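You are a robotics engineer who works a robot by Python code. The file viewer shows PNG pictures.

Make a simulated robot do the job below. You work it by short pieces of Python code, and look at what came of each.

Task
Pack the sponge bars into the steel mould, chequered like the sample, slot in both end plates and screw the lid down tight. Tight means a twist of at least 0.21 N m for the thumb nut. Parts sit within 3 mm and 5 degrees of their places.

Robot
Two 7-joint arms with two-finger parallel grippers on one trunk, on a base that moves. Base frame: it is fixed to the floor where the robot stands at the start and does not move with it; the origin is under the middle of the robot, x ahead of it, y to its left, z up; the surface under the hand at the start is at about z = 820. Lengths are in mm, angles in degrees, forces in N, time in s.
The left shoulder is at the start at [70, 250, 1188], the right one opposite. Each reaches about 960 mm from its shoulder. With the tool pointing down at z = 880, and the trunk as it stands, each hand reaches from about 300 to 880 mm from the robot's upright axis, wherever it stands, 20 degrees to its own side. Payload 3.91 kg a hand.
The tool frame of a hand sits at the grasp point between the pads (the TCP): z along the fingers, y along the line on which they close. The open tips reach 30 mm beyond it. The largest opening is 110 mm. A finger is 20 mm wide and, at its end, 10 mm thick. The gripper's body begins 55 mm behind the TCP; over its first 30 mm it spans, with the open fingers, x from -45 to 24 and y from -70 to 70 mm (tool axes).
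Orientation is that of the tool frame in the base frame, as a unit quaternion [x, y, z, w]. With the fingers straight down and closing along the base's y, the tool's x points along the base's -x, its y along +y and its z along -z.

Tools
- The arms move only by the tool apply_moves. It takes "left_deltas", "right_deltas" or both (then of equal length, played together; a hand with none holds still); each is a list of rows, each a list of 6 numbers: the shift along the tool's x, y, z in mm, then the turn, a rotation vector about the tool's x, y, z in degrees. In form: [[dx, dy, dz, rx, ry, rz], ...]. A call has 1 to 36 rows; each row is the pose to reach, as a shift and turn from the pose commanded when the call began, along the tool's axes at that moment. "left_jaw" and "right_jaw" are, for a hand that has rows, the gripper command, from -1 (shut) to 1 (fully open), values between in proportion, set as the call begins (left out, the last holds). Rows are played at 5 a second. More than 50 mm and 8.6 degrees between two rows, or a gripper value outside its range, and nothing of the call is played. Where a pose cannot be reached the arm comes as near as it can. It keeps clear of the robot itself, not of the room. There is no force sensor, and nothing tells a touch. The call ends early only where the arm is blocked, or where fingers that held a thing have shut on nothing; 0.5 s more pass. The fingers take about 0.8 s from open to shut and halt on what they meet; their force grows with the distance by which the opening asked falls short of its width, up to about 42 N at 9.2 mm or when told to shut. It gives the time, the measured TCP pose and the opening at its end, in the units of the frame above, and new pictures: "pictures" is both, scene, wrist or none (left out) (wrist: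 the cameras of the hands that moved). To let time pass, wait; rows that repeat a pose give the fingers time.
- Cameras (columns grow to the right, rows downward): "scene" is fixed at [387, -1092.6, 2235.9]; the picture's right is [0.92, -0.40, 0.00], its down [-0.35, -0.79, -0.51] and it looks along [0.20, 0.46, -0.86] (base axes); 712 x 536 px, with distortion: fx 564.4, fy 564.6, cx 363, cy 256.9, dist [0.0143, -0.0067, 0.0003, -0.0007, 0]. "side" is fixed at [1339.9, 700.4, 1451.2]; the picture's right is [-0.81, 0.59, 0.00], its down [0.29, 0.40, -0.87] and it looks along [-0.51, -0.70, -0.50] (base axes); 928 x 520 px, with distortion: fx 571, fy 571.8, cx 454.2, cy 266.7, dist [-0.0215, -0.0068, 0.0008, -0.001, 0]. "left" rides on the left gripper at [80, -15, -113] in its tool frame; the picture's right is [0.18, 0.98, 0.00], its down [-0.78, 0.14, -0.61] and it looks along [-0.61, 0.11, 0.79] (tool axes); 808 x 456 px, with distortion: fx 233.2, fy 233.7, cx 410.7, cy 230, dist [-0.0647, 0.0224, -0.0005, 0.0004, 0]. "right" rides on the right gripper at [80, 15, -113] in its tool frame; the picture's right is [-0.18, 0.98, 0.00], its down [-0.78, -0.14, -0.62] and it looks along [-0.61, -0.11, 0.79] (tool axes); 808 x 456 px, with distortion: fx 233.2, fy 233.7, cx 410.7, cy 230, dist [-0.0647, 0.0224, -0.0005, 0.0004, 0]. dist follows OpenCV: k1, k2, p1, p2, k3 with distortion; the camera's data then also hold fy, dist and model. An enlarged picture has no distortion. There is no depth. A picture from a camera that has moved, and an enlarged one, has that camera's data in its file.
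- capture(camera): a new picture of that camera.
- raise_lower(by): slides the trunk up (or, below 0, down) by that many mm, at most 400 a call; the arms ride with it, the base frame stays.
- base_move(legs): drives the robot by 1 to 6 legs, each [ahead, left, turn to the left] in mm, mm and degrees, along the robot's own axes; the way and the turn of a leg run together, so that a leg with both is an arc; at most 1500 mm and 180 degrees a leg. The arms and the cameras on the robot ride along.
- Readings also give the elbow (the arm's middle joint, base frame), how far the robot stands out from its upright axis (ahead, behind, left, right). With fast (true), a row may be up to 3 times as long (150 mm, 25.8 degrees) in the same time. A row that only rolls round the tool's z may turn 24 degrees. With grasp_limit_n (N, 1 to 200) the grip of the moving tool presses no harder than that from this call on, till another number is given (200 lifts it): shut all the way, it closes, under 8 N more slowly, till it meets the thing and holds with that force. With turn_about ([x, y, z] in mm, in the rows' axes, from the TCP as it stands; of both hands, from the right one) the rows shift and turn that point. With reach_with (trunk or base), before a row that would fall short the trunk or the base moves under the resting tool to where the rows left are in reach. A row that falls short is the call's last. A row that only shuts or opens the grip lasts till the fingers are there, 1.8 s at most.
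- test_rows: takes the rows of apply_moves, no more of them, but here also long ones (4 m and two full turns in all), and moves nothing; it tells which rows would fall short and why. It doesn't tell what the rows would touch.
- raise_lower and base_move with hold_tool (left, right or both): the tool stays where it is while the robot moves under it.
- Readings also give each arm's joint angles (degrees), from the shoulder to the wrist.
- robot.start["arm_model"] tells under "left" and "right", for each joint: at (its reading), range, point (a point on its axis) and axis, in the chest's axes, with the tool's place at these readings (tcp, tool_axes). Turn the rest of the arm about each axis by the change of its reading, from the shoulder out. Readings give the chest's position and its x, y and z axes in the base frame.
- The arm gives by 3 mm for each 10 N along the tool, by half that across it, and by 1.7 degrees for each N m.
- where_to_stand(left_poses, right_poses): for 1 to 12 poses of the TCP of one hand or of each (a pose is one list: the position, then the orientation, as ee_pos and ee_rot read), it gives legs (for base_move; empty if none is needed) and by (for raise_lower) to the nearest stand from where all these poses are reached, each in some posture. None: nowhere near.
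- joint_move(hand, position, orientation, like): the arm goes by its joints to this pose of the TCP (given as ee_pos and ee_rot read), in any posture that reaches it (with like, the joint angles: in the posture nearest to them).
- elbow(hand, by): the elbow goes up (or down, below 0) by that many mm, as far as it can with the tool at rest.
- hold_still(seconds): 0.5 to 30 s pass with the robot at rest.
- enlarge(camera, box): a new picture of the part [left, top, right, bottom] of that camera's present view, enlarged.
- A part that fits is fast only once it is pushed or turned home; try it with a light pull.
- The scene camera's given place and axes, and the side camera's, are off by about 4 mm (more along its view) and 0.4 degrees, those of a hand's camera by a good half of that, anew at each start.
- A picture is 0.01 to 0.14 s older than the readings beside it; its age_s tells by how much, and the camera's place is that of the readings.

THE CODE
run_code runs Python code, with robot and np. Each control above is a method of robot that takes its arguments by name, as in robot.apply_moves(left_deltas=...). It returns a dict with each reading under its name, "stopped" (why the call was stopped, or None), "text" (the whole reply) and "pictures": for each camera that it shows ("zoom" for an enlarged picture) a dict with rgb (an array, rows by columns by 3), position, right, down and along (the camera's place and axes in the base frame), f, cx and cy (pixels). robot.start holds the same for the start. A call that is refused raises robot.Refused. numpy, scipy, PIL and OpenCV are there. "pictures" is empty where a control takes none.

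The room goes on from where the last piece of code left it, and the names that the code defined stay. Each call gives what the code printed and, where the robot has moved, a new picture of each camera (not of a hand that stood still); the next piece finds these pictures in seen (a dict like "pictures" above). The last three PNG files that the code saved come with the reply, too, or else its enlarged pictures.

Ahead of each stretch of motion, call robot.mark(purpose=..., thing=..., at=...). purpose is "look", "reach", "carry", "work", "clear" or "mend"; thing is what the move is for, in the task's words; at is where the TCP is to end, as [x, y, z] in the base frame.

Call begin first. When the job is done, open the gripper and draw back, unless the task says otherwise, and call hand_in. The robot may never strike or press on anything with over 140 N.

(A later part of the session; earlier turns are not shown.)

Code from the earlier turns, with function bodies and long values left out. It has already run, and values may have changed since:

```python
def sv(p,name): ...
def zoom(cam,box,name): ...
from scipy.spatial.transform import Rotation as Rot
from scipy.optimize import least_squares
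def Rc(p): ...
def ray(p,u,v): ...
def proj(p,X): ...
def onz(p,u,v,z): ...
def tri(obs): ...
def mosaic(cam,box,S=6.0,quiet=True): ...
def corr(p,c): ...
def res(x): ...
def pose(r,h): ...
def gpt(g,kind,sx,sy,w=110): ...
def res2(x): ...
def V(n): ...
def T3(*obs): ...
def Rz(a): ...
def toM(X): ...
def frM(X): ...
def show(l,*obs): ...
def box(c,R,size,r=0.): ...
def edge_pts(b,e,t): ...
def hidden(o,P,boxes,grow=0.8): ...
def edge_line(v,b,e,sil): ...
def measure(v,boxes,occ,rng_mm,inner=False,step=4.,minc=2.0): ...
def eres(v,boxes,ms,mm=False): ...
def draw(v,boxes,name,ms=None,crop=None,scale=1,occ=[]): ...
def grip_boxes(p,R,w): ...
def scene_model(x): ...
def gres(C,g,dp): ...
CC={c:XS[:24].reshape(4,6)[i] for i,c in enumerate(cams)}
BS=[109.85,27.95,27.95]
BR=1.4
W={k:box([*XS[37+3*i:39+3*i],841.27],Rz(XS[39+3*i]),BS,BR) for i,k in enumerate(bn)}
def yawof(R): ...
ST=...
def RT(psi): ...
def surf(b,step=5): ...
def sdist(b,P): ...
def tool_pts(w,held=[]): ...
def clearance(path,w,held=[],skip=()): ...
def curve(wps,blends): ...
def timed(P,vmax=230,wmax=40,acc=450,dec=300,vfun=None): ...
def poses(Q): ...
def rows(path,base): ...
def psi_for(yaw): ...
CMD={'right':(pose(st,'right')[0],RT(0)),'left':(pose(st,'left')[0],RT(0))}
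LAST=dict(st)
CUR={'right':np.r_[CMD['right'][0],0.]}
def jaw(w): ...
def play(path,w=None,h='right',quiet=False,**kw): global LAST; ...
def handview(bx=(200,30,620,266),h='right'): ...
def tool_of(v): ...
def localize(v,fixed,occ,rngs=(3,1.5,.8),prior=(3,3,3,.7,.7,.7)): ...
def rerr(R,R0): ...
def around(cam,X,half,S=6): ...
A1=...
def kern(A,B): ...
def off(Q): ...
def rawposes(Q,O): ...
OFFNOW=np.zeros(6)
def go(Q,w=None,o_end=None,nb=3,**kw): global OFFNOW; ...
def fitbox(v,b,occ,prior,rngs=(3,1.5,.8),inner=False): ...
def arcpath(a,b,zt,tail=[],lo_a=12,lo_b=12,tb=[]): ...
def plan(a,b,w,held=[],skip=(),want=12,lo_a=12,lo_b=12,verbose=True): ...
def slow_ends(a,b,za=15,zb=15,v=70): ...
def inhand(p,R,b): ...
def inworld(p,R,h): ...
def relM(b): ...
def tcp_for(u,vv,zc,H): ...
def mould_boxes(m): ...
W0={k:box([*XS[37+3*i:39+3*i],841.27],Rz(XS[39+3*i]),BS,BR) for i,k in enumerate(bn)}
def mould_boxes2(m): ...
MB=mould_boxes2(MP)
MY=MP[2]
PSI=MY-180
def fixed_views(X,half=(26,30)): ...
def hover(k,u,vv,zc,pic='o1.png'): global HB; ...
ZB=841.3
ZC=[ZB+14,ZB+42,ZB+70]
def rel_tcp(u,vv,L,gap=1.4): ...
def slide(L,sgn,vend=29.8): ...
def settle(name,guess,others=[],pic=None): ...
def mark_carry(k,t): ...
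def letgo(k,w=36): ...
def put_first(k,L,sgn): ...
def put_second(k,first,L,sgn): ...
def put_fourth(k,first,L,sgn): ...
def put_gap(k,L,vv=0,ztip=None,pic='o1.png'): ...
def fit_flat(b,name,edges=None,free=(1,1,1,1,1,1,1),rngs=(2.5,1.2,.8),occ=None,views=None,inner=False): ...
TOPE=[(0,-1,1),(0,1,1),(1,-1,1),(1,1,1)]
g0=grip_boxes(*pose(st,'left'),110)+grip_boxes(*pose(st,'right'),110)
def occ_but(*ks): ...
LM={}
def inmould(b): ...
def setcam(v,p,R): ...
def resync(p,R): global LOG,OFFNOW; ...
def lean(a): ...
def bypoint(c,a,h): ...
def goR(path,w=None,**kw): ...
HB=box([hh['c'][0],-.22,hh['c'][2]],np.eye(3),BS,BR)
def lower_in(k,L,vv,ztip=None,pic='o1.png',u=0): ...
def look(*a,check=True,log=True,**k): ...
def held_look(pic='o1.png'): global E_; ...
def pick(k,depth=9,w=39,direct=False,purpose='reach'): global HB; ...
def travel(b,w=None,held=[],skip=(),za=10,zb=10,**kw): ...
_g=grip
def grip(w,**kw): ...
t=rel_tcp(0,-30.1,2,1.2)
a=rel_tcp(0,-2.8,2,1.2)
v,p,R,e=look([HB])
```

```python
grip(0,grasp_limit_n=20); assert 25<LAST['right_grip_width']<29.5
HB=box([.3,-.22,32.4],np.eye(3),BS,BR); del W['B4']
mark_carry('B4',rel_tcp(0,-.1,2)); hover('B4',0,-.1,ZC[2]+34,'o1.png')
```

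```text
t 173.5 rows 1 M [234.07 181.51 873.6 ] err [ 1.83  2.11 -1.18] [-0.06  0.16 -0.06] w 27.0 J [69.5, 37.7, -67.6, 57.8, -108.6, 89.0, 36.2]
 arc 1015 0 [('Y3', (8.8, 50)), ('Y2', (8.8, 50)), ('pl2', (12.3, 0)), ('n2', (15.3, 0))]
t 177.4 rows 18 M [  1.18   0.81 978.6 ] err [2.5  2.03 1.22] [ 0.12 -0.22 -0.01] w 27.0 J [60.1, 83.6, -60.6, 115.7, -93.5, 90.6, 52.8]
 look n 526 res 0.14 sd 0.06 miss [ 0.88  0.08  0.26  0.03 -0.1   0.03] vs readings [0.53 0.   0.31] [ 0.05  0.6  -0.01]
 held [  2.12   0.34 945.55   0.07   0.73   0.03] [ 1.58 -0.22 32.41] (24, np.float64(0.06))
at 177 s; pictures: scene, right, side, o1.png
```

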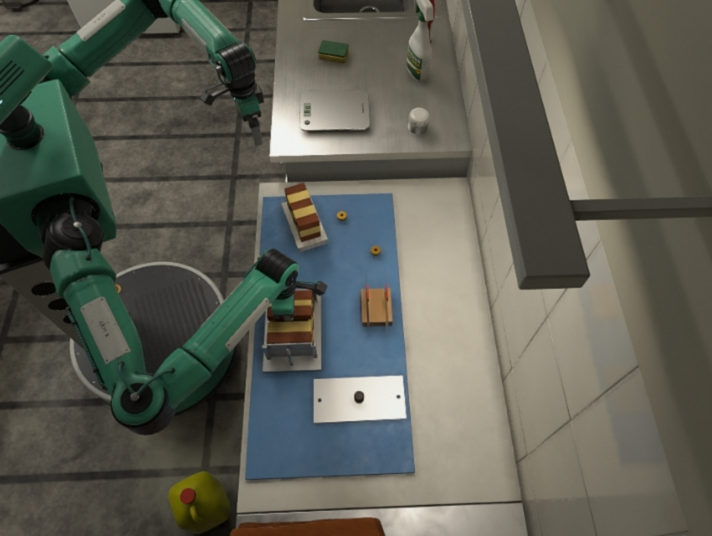

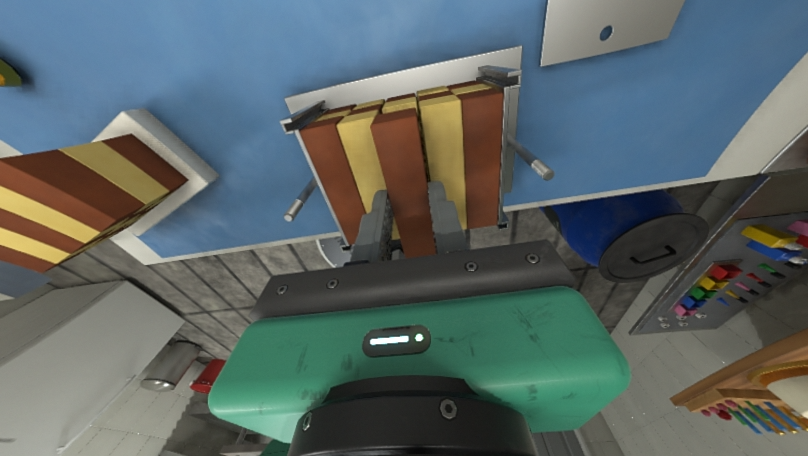

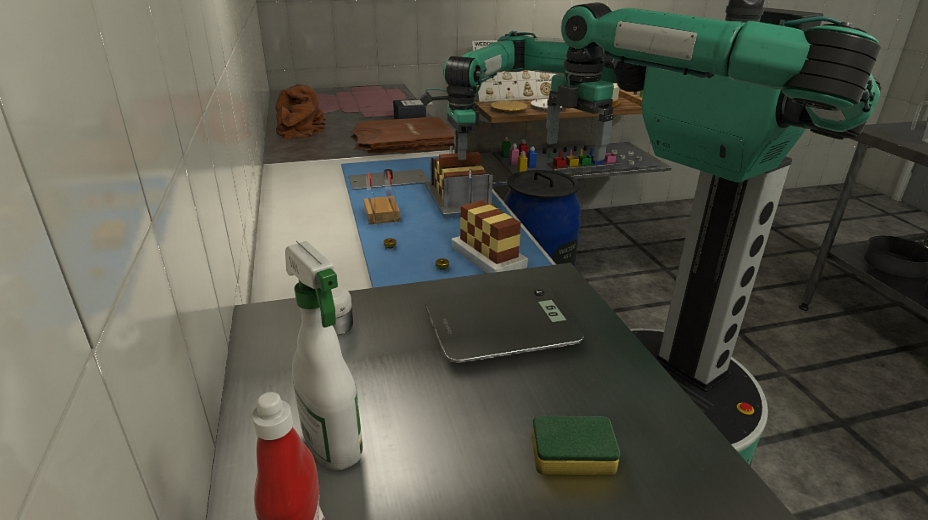

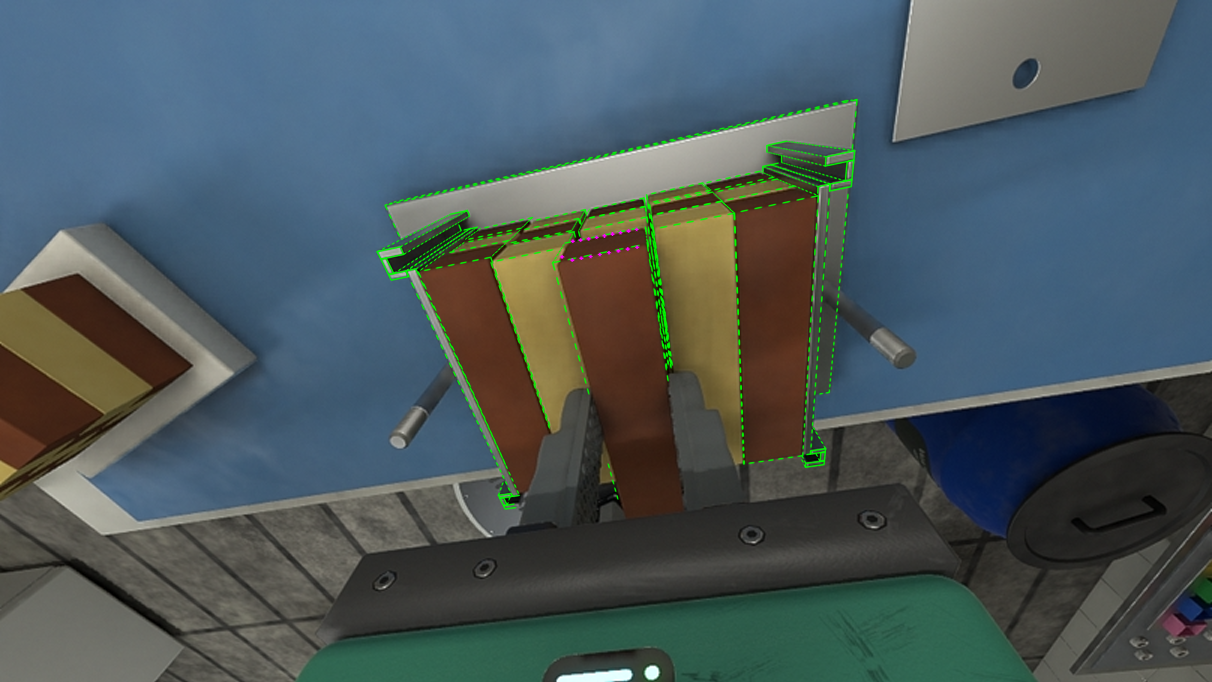

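```python
lower_in('B4',2,-.1,u=.1)
v,p,R,e=look(log=False)
vz=setcam(mosaic('right',[215,40,580,275],S=3.5),p,R); draw(vz,{**W,**MB},'o1.png',occ=grip_boxes(p,R,36))
for k,b in W.items(): print(k,relM(b))
vs=fixed_views(frM([0,0,890]),(42,36)); sv(vs[1],'o2.png')
```

```text
t 178.8 rows 6 M [ -2.19  -0.73 956.4 ] err [0.79 1.48 0.58] [ 0.   -0.2   0.02] w 27.0 J [58.0, 83.7, -61.8, 115.8, -95.1, 87.6, 52.9]
 look n 489 res 0.13 sd 0.05 miss [-0.83 -0.04  0.41  0.02 -0.18  0.04] vs readings [ 0.68 -0.05  1.26] [ 0.15  0.49 -0.  ]
 at [ -2.24  -0.66 956.81]
t 179.5 rows 1 M [ -1.99  -0.97 956.1 ] err [0.89 1.18 0.28] [ 0.12 -0.22  0.02] w 36.1 J [58.0, 83.7, -61.8, 115.7, -95.1, 87.6, 52.8]
 look n 482 res 0.14 sd 0.05 miss [-0.62 -0.47 -0.65  0.08 -0.11  0.03] vs readings [ 0.79 -0.19  0.46] [ 0.1   0.59 -0.02]
 placed B4 [ -1.39  -0.15 911.3    0.     0.    -0.18] (71, np.float64(0.09))
 look n 484 res 0.14 sd 0.05 miss [-0.62 -0.47 -0.65  0.08 -0.11  0.03] vs readings [ 0.79 -0.19  0.46] [ 0.1   0.59 -0.02]
B6 [  1.07  57.2  855.3    0.     0.    -0.02]
Y7 [ -0.33  29.81 855.3    0.     0.    -0.01]
B3 [  0.28 -57.06 855.3   -0.     0.     0.07]
Y4 [  0.48 -29.48 855.3    0.     0.    -0.23]
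B5 [ -0.57   0.01 855.3   -0.     0.    -0.25]
Y5 [ -0.65 -58.3  883.3    0.     0.     0.  ]
B7 [ -0.27 -29.7  883.3    0.     0.    -0.64]
Y6 [ -0.    57.97 883.3    0.     0.    -0.36]
B2 [  0.24  30.58 883.3    0.     0.    -0.34]
Y1 [ -0.5   -0.27 883.3   -0.     0.    -0.1 ]
B1 [  1.33  57.05 911.3   -0.     0.    -0.27]
Y3 [ -0.33  29.67 911.3   -0.     0.    -0.26]
B8 [ -0.3 -57.9 911.3   0.    0.    0. ]
Y2 [ -0.35 -29.89 911.3    0.     0.    -0.28]
B4 [ -1.39  -0.15 911.3    0.     0.    -0.18]
at 179 s; pictures: scene, right, side, o1.png, o2.png
```

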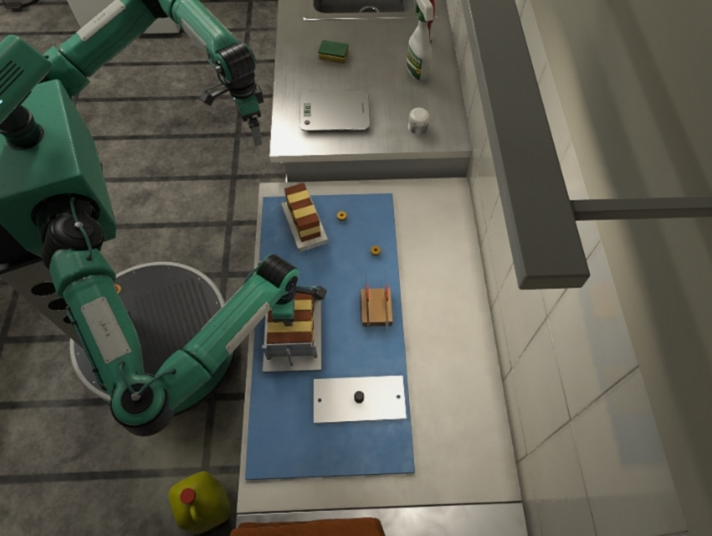

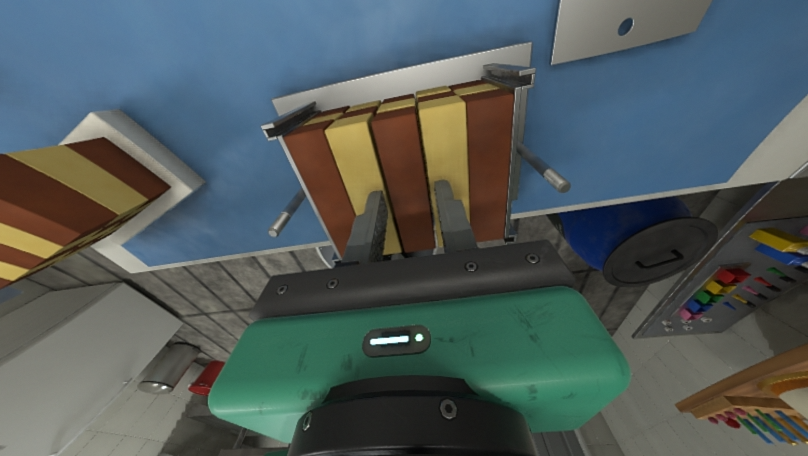

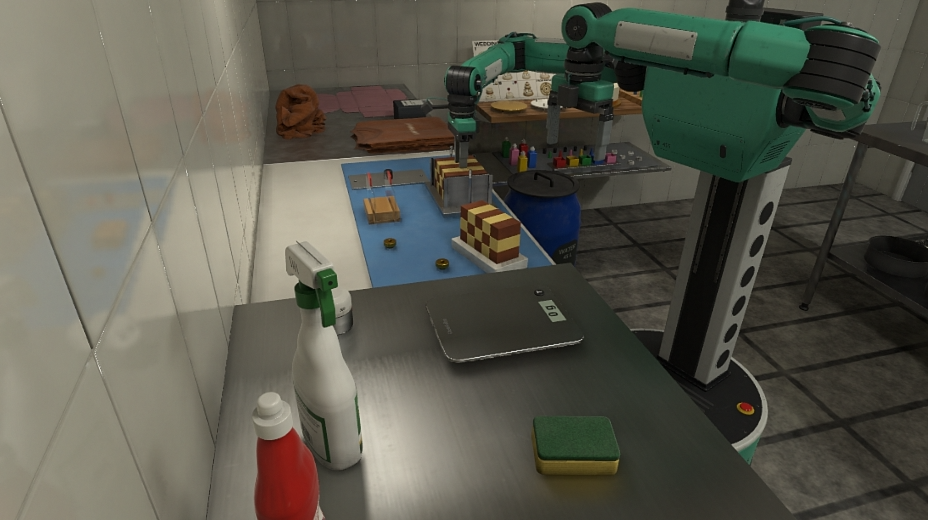

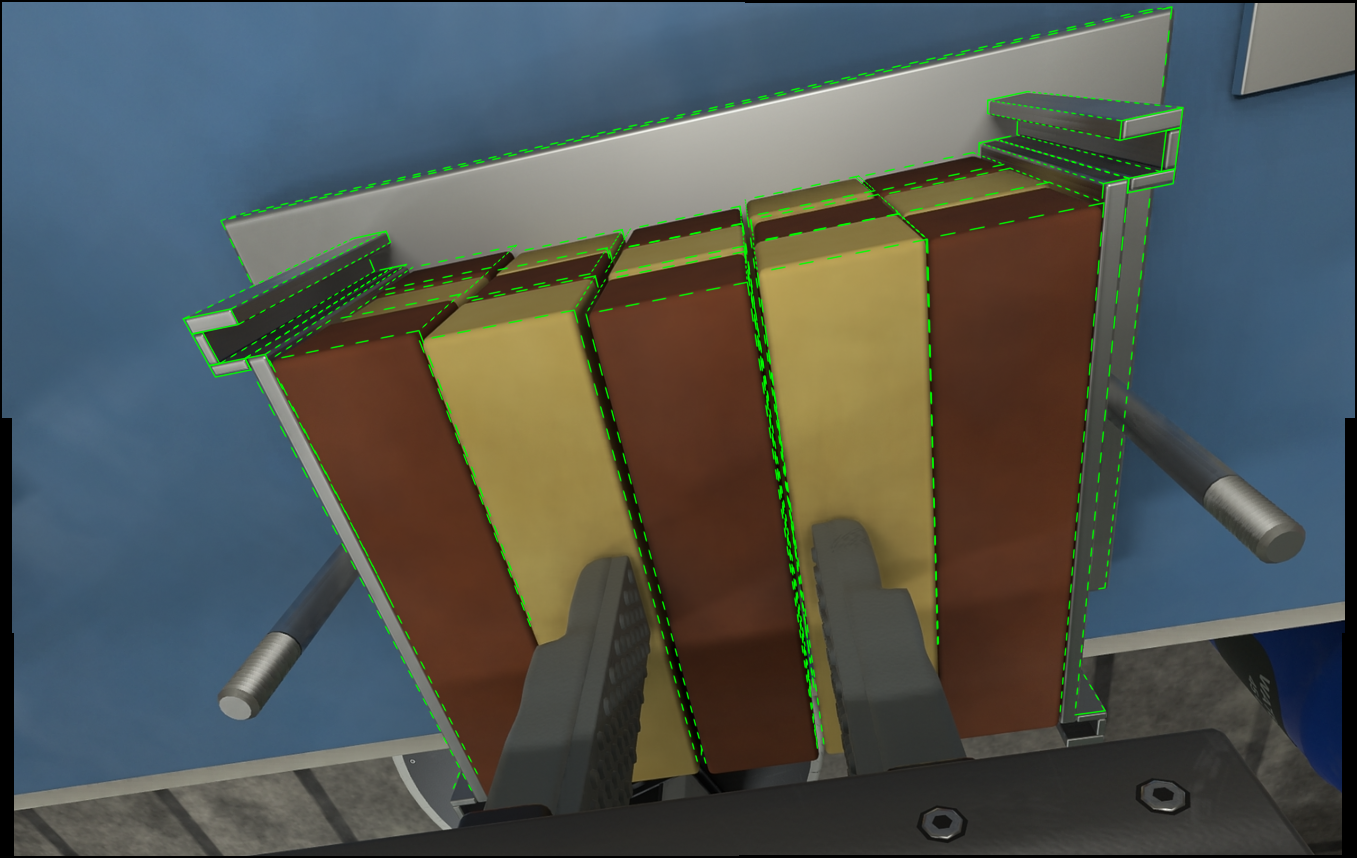

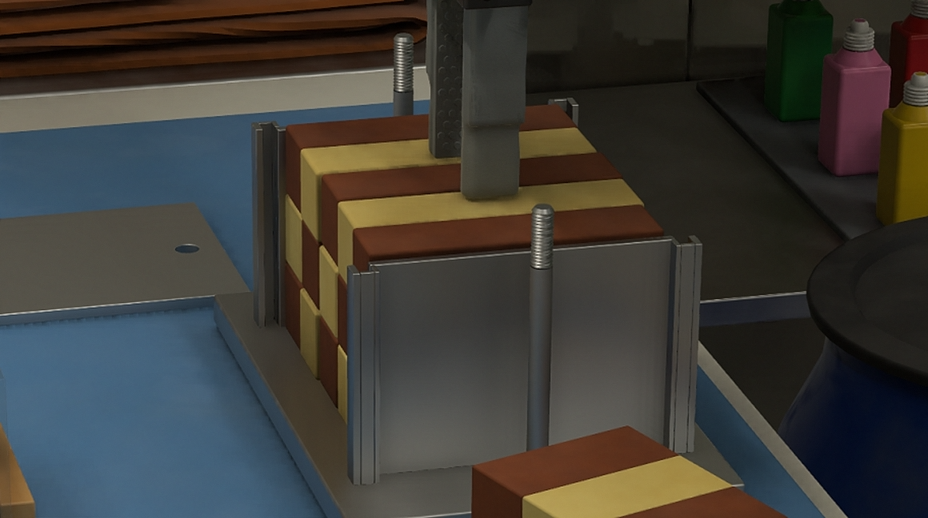

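```python
VA=corr(A1['hand'],CC['right']); gA=grip_boxes(*A1['pose'],41)
VA,ms,info=localize(VA,{**W0,'lid':LM['lid']},[b for k,b in ST.items() if k!='lid']+gA+list(MB.values())); print(info,tool_of(VA)[0]-A1['pose'][0],rerr(tool_of(VA)[1],A1['pose'][1]))
def plate_model(c,R,dim):
    t,w,h,tt,tw,th=dim
    return {'pl':box(c+R@[0,0,-h/2],R,[t,w,h],.2),'tab':box(c+R@[0,0,th/2],R,[tt,tw,th],.6)}
def two(x):
    B={}
    for i in(0,1):
        q=x[6+6*i:12+6*i]; m=plate_model(frM(q[:3]),Rz(MY)@Rot.from_rotvec(np.radians(q[3:])).as_matrix(),x[:6]); B.update({k+str(i+1):b for k,b in m.items()})
    return B
x=np.r_[3,160,80,3,40,20, 199.8,55.2,918,0,0,0, 249.8,55.2,918,0,0,0.]; x0=x.copy()
views=[V('scene'),V('side'),V('left'),VA]; occs=[g0,g0,g0,gA]
for rng in(2,1.2,.7):
    B=two(x); MSs=[]
    for q,o in zip(views,occs):
        ms=[]
        for k,b in B.items(): ms+=measure(q,{k:b},o+[ST['rack']]+[B[t] for t in('tab1','tab2') if t!=k],rng,step=2.5,minc=(2 if k[0]=='t' else 1.0))
        MSs.append(ms)
    s=least_squares(lambda x:np.concatenate([eres(q,two(x),a)/.8 for q,a in zip(views,MSs)]+[(x-x0)/2]),x,loss='cauchy',x_scale='jac',max_nfev=20); x=s.x; print(x,np.median(abs(s.fun)))
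XP=x.copy()
draw(VA,two(x),'o1.png',MSs[3],crop=[0,90,800,600],scale=1.8); draw(views[2],two(x),'o2.png',MSs[2],crop=[0,440,760,880],scale=1.7);
```

```text
(528, np.float64(0.18), array([0.05, 0.06, 0.03, 0.01, 0.01, 0.  ])) [-0.48  0.47 -1.82] [-0.01  0.2  -0.08]
[  3.98 160.65  81.29   3.83  39.47  21.79 199.75  54.82 916.97   0.03  -0.03  -0.01 249.7   54.98 916.83  -0.04  -0.05   0.01] 0.40833292429155676
[  3.93 160.83  81.57   3.87  39.42  21.77 199.73  54.91 916.92  -0.02  -0.01  -0.   249.72  54.94 916.83  -0.01  -0.05   0.05] 0.30024317007244505
[  3.91 160.88  81.61   3.89  39.41  21.75 199.73  54.91 916.94  -0.02  -0.01  -0.   249.71  54.93 916.85  -0.    -0.06   0.06] 0.30078581550704087
at 179 s; pictures: o1.png, o2.png
```

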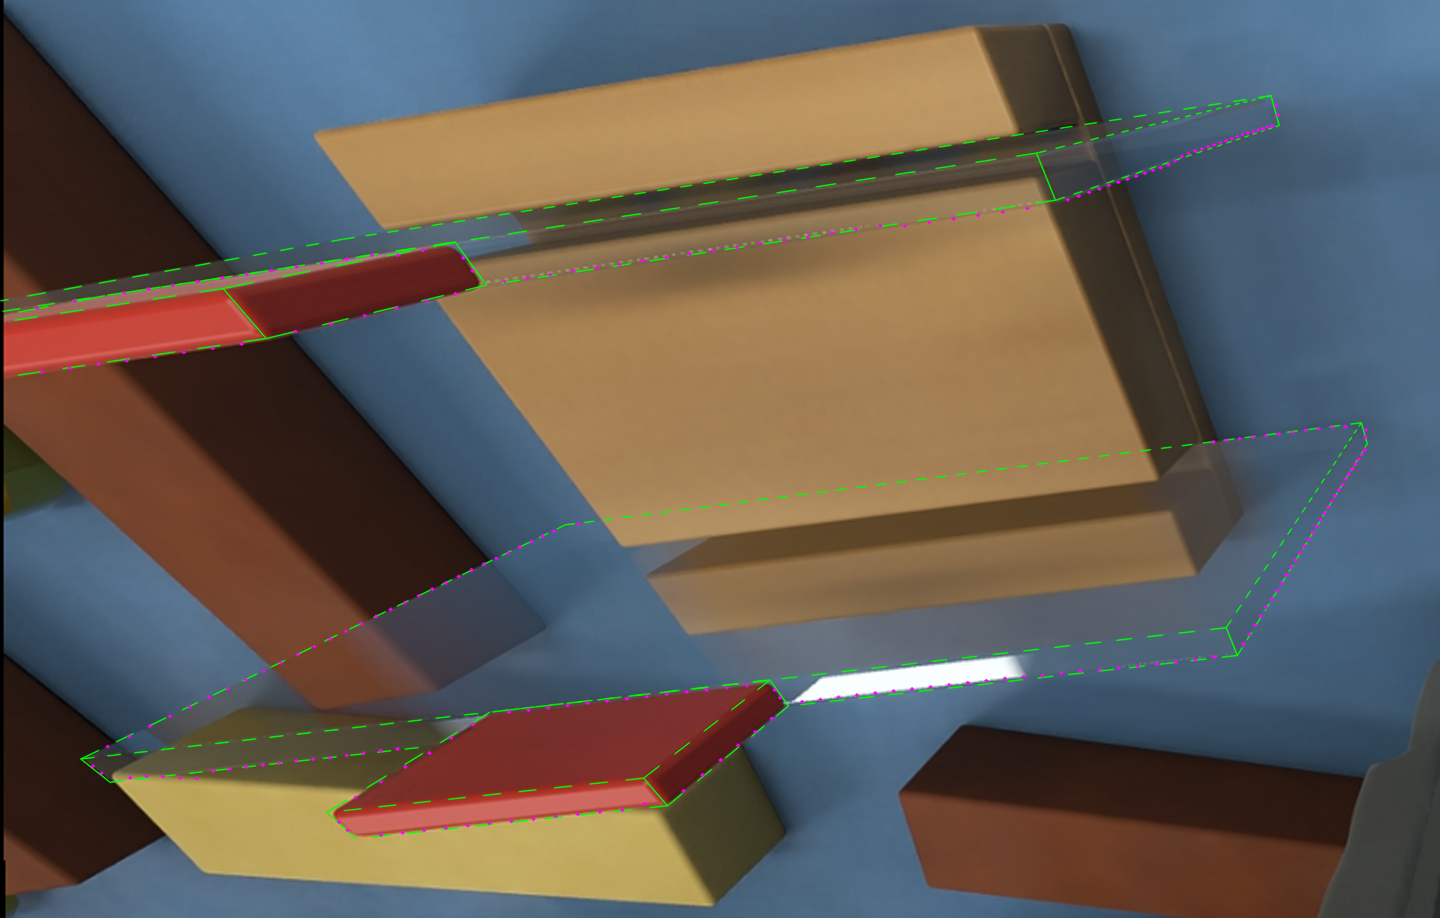

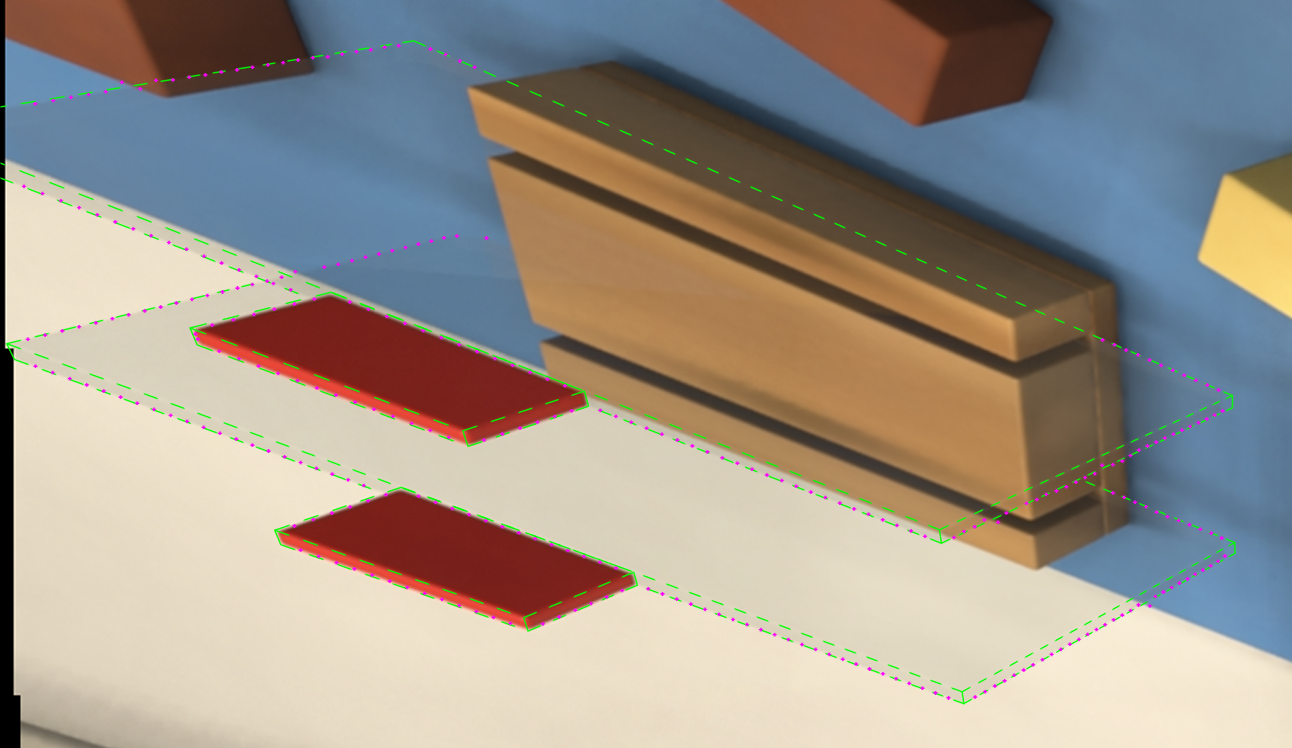

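```python
for sk in(['mat'],['mat','lid'],['mat','Plinth','sample']): print(sk); look(log=False,check=False,skip=sk)
PD=np.array([3.95,160.9,81.7,3.9,39.45,21.75])
ST.update(two(XP))
LM['rack']=fit_flat(dict(box(frM([224.7,55,842]),Rz(MY),[80,100,30],1.0)),'rack',occ=g0+list(W0.values())+[ST['tab1'],ST['tab2']],rngs=(3,1.5,.8))
PP=PSI+90
t=np.r_[frM([199.73,54.9,952.4]),PP]
robot.mark(purpose='reach',thing='end plate',at=t[:3].round(1).tolist())
travel(t,22,lo_b=25)
v,p,R,e=look(skip=['tab1','tab2'],extra={'T1':ST['tab1'],'T2':ST['tab2'],'R':LM['rack']},pic='o1.png',check=False); print(toM(p),rerr(R,RT(PP)))
```

```text
['mat']
 look n 339 res 0.14 sd 0.06 miss [-0.89 -0.2  -0.83 -0.03 -0.31  0.01] vs readings [0.52 0.08 0.27] [-0.01  0.39 -0.03]
['mat', 'lid']
 look n 306 res 0.18 sd 0.06 miss [-0.89 -0.16 -0.93 -0.03 -0.32  0.01] vs readings [0.52 0.13 0.17] [-0.01  0.37 -0.03]
['mat', 'Plinth', 'sample']
 look n 224 res 0.24 sd 0.10 miss [-1.18 -0.43 -0.72  0.06 -0.54 -0.07] vs readings [ 0.23 -0.14  0.38] [ 0.07  0.16 -0.11]
rack [224.72  54.94 857.31] 0.0037052073376067085 [79.77 99.78 30.13] 272 0.10537458476527206
 arc 1002 0 [('Y3', (1.1, 0)), ('Y2', (1.1, 0)), ('B4', (1.1, 0)), ('tab1', (9.1, 35))]
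t 183.0 rows 16 M [202.89  56.81 951.3 ] err [ 4.13  1.76 -1.16] [-0.04  0.19  0.04] w 21.3 J [71.1, 55.3, -65.3, 73.1, -103.0, 95.1, -53.7]
 look n 182 res 0.17 sd 0.15 miss [ 0.91 -0.44 -0.82  0.2  -0.24  0.2 ] vs readings [-1.37 -0.24  0.58] [ 0.3  -0.18  0.15]
[200.74  54.82 951.58] [ 0.2  -0.24  0.2 ]
at 183 s; pictures: scene, right, side, o1.png
```

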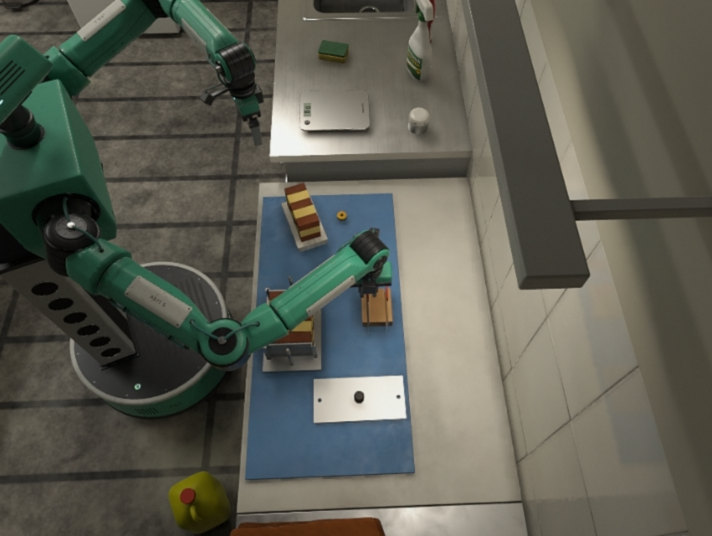

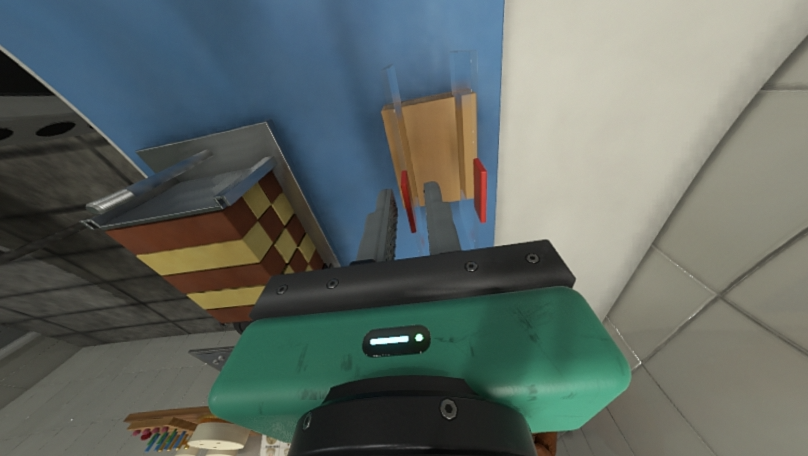

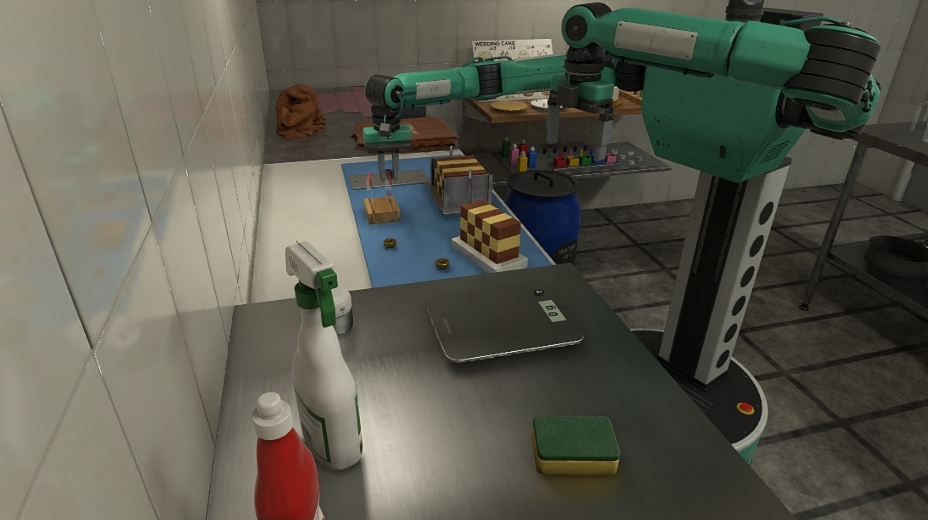

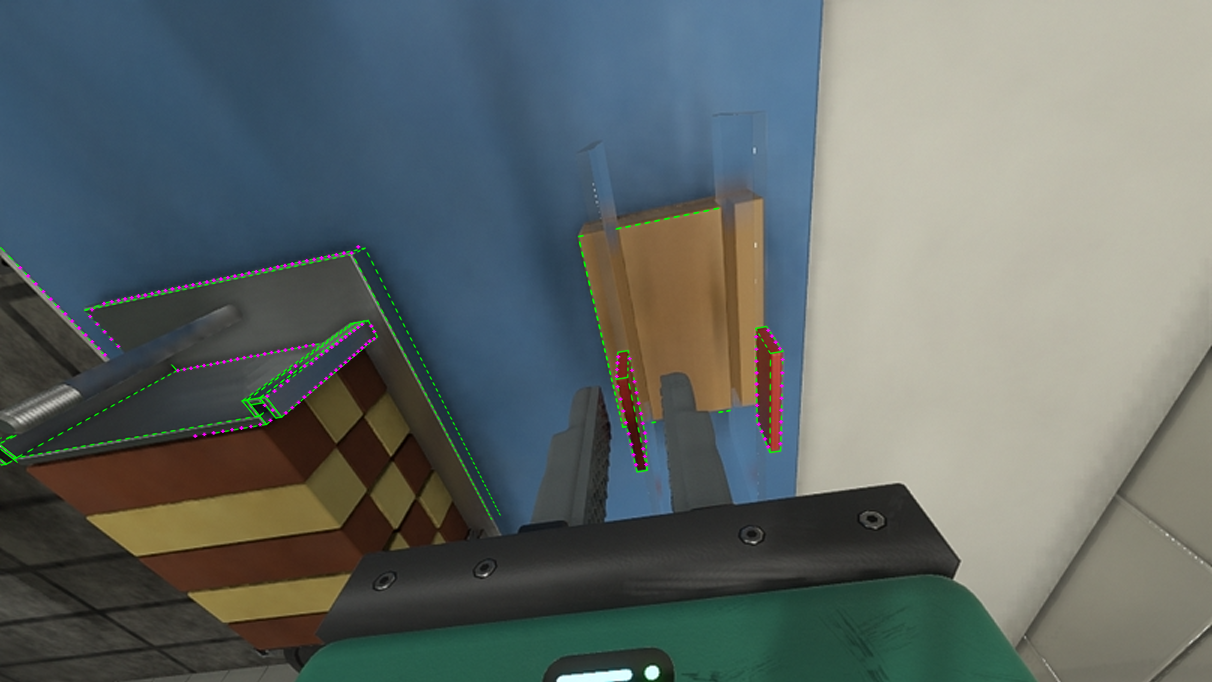

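```python
go([t],0,o_end=np.r_[e[:3],OFFNOW[3:5],e[5]],nb=1,grasp_limit_n=35)
def plate_boxes(H): return list(plate_model(H[0],H[1],PD).values())
def fit_plate(p,R,H,prior=(1,1,1,.5,.5,.5),pic=None,bx=(330,45,480,250)):
    """plate pose in the hand from the hand camera"""
    vz=setcam(mosaic('right',list(bx),S=5),p,R); gb=grip_boxes(p,R,3); c=np.zeros(6)
    def mk(c): return plate_model(p+R@(H[0]+c[:3]),R@Rot.from_rotvec(np.radians(c[3:])).as_matrix()@H[1],PD)
    for rng in(1.5,.9,.5):
        ms=[]; B=mk(c)
        for k,b in B.items(): ms+=measure(vz,{k:b},gb+([B['tab']] if k=='pl' else []),rng,step=2,minc=(2 if k[0]=='t' else .8))
        s=least_squares(lambda c:np.r_[eres(vz,mk(c),ms)/(rng*1.2),c/prior],c,loss='cauchy'); c=s.x
    print(' plate fit',c,len(s.fun),np.median(abs(s.fun)),np.sqrt(np.diag(np.linalg.inv(s.jac.T@s.jac))))
    if pic: draw(vz,{},pic,ms)
    return (H[0]+c[:3],Rot.from_rotvec(np.radians(c[3:])).as_matrix()@H[1]),vz
v,p,R,e=look(skip=['tab2','rack'],extra={'T2':ST['tab2'],'R':LM['rack']},check=False); print(toM(p),rerr(R,RT(PP)))
c1=frM(XP[6:9]); h0=R.T@(c1-p); print(h0); h0[1]=-.22
HP=(h0,RT(PP).T@Rz(MY))
HP,vz=fit_plate(p,R,HP,(.4,.5,.2,.3,.3,.3),pic='o1.png'); print(HP[0])
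```

```text
t 183.8 rows 1 M [199.73  56.1  953.5 ] err [1.84 1.81 0.22] [-0.07  0.03  0.08] w 3.1 J [71.1, 55.5, -65.3, 73.6, -103.0, 95.1, -53.2]
 look n 197 res 0.18 sd 0.20 miss [-0.14 -0.21 -0.09 -0.   -0.34 -0.35] vs readings [ 0.03 -0.98 -0.93] [ 0.12 -0.12 -0.24]
[199.68  54.66 952.31] [-0.   -0.34 -0.35]
[ 0.18 -0.14 35.37]
 plate fit [-1.12 -0.06  0.19  0.42 -0.02 -0.16] 145 0.38300994963292945 [0.03 0.04 0.47 0.03 0.03 0.05]
[-0.94 -0.28 35.56]
at 184 s; pictures: scene, right, side, o1.png
```

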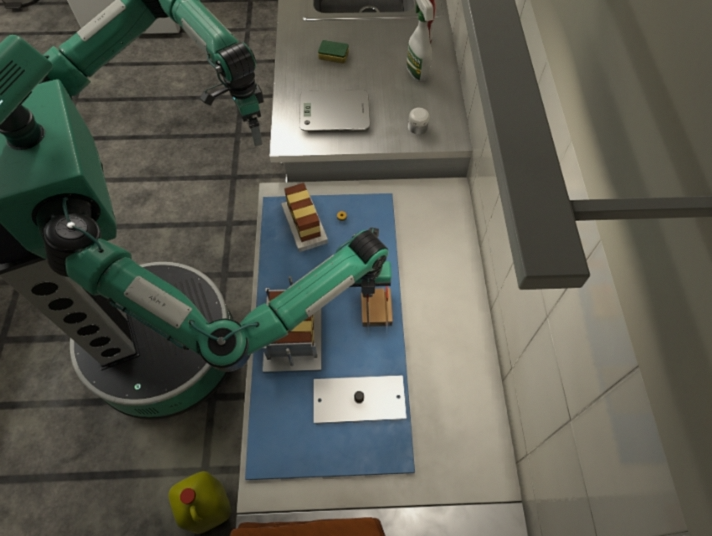

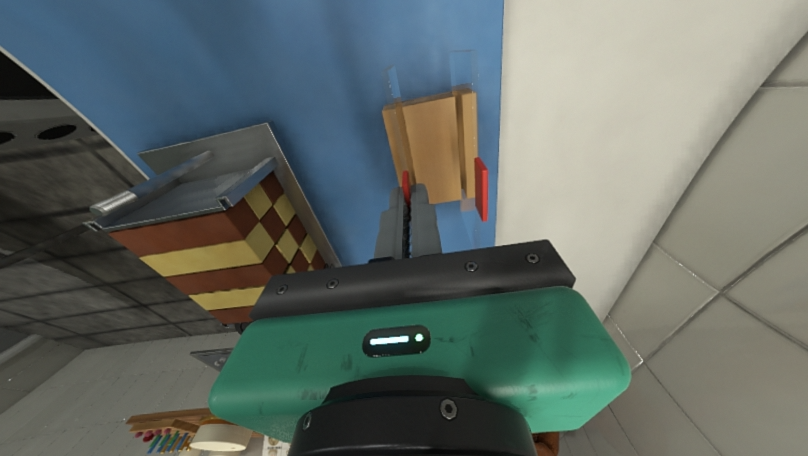

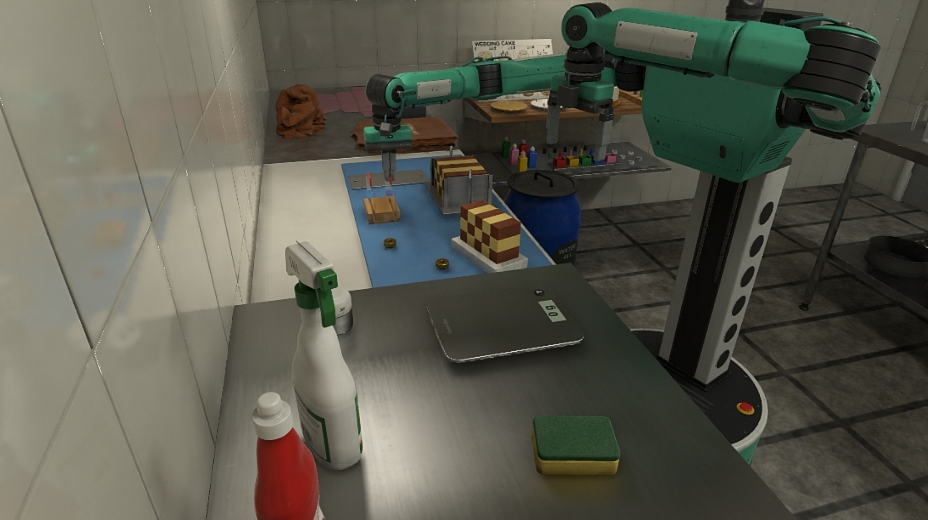

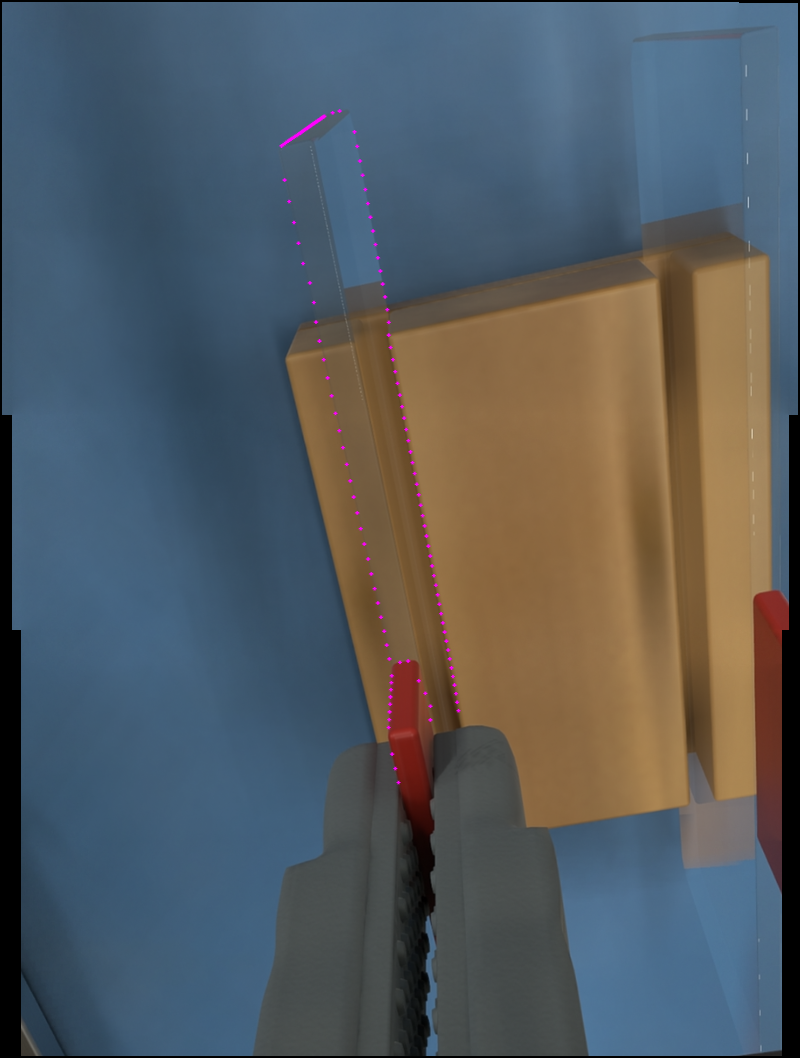

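```python
del ST['pl1'],ST['tab1']; ST['rack']=LM['rack']; LM['Rack']=LM.pop('rack')
UG=59.65
def plate_tcp(u,vv,zb,H):
    bot=H[0]+H[1]@[0,0,-PD[2]]; return np.r_[frM([u,vv,zb])-RT(PP)@bot,PP]
t=plate_tcp(-UG,0,928.5,HP); a=CUR['right']
robot.mark(purpose='carry',thing='end plate',at=plate_tcp(-UG,0,ZB,HP)[:3].round(1).tolist())
P=curve([a,np.r_[a[:2],1068,PP],np.r_[t[:2],1068,PP],t],[(80,110),(60,16)])
Q=timed(P,vmax=170,acc=150,dec=150,vfun=slow_ends(a,t,20,5,55)); print(clearance(poses(P[::25]),4,plate_boxes(HP))[:6])
tr=robot.test_rows(right_deltas=rows(rawposes(Q,off(Q)),CMD['right']))['text']; print(tr); assert tr.startswith('every')
```

```text
[('rack', (-14.0, 0)), ('studA', (3.6, 18)), ('B4', (10.3, 26)), ('Y3', (10.5, 26)), ('B8', (10.5, 26)), ('Y2', (10.5, 26))]
every row is in reach
at 184 s; pictures: scene, side
```

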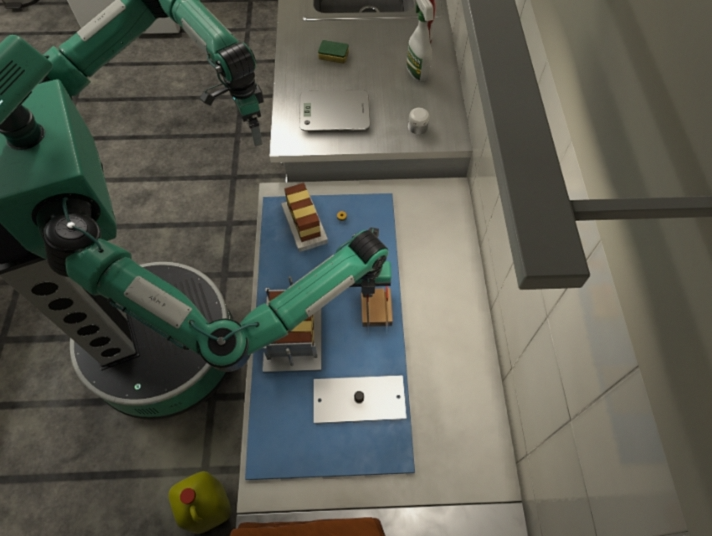

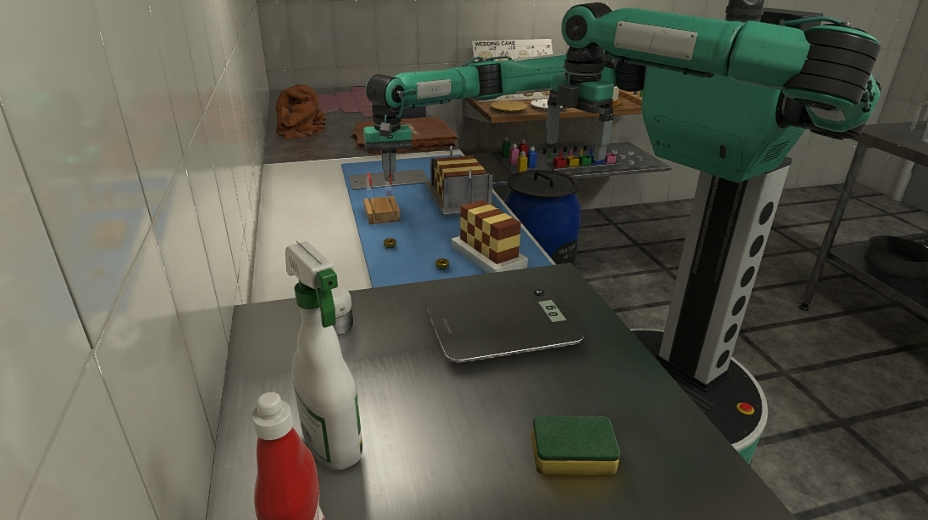

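```python
P=curve([a,np.r_[a[:2],1084,PP],np.r_[t[:2],1084,PP],t],[(95,110),(55,30)])
Q=timed(P,vmax=170,acc=150,dec=150,vfun=slow_ends(a,t,20,5,55)); print(clearance(poses(P[::10]),4,plate_boxes(HP),skip=['rack'])[:8])
go(Q)
def plate_look(pic='o1.png',**k):
    ex={'T'+k:dict(b,edges=TOPE,inner=False) for k,b in W.items() if b['c'][2]>900}
    return look(plate_boxes(HP),skip=['rack'],pic=pic,check=False,**k)
v,p,R,e=plate_look(); print(toM(p),rerr(R,RT(PP)))
HP,vz=fit_plate(p,R,HP,(.4,.3,.2,.3,.3,.3),bx=(330,45,480,250))
def corners(p,R,H): return np.array([toM(p+R@(H[0]+H[1]@[0,sg*PD[1]/2,-PD[2]])) for sg in(1,-1)])
print(corners(p,R,HP))
vz=setcam(handview((362,48,422,92)),p,R); sv(vz,'o2.png'); draw(vz,{**MB,**plate_model(p+R@HP[0],R@HP[1],PD)},'o3.png');
```

```text
[('B4', (4.5, 68)), ('Y3', (4.9, 68)), ('B8', (4.9, 68)), ('Y2', (4.9, 68)), ('B1', (6.0, 68)), ('w1', (6.8, 68)), ('pb1-1', (6.8, 68)), ('pi1-1', (6.8, 68))]
t 187.7 rows 18 M [ -59.15    1.46 1046.  ] err [0.87 1.82 0.39] [ 0.12  0.14 -0.13] w 3.1 J [67.8, 89.1, -58.7, 125.4, -85.2, 97.4, -31.9]
 look n 272 res 0.13 sd 0.19 miss [ 0.53  0.92 -0.08 -0.3  -0.03 -0.19] vs readings [0.65 0.67 0.56] [-0.27  0.13 -0.08]
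[ -58.62    2.03 1045.68] [-0.3  -0.03 -0.19]
 plate fit [-0.07 -0.02  0.67 -0.38  0.61  0.34] 145 0.2640259771202184 [0.04 0.03 0.18 0.02 0.05 0.03]
[[-58.16  81.75 928.2 ]
 [-59.19 -79.14 927.3 ]]
at 188 s; pictures: scene, right, side, o1.png, o2.png, o3.png
```

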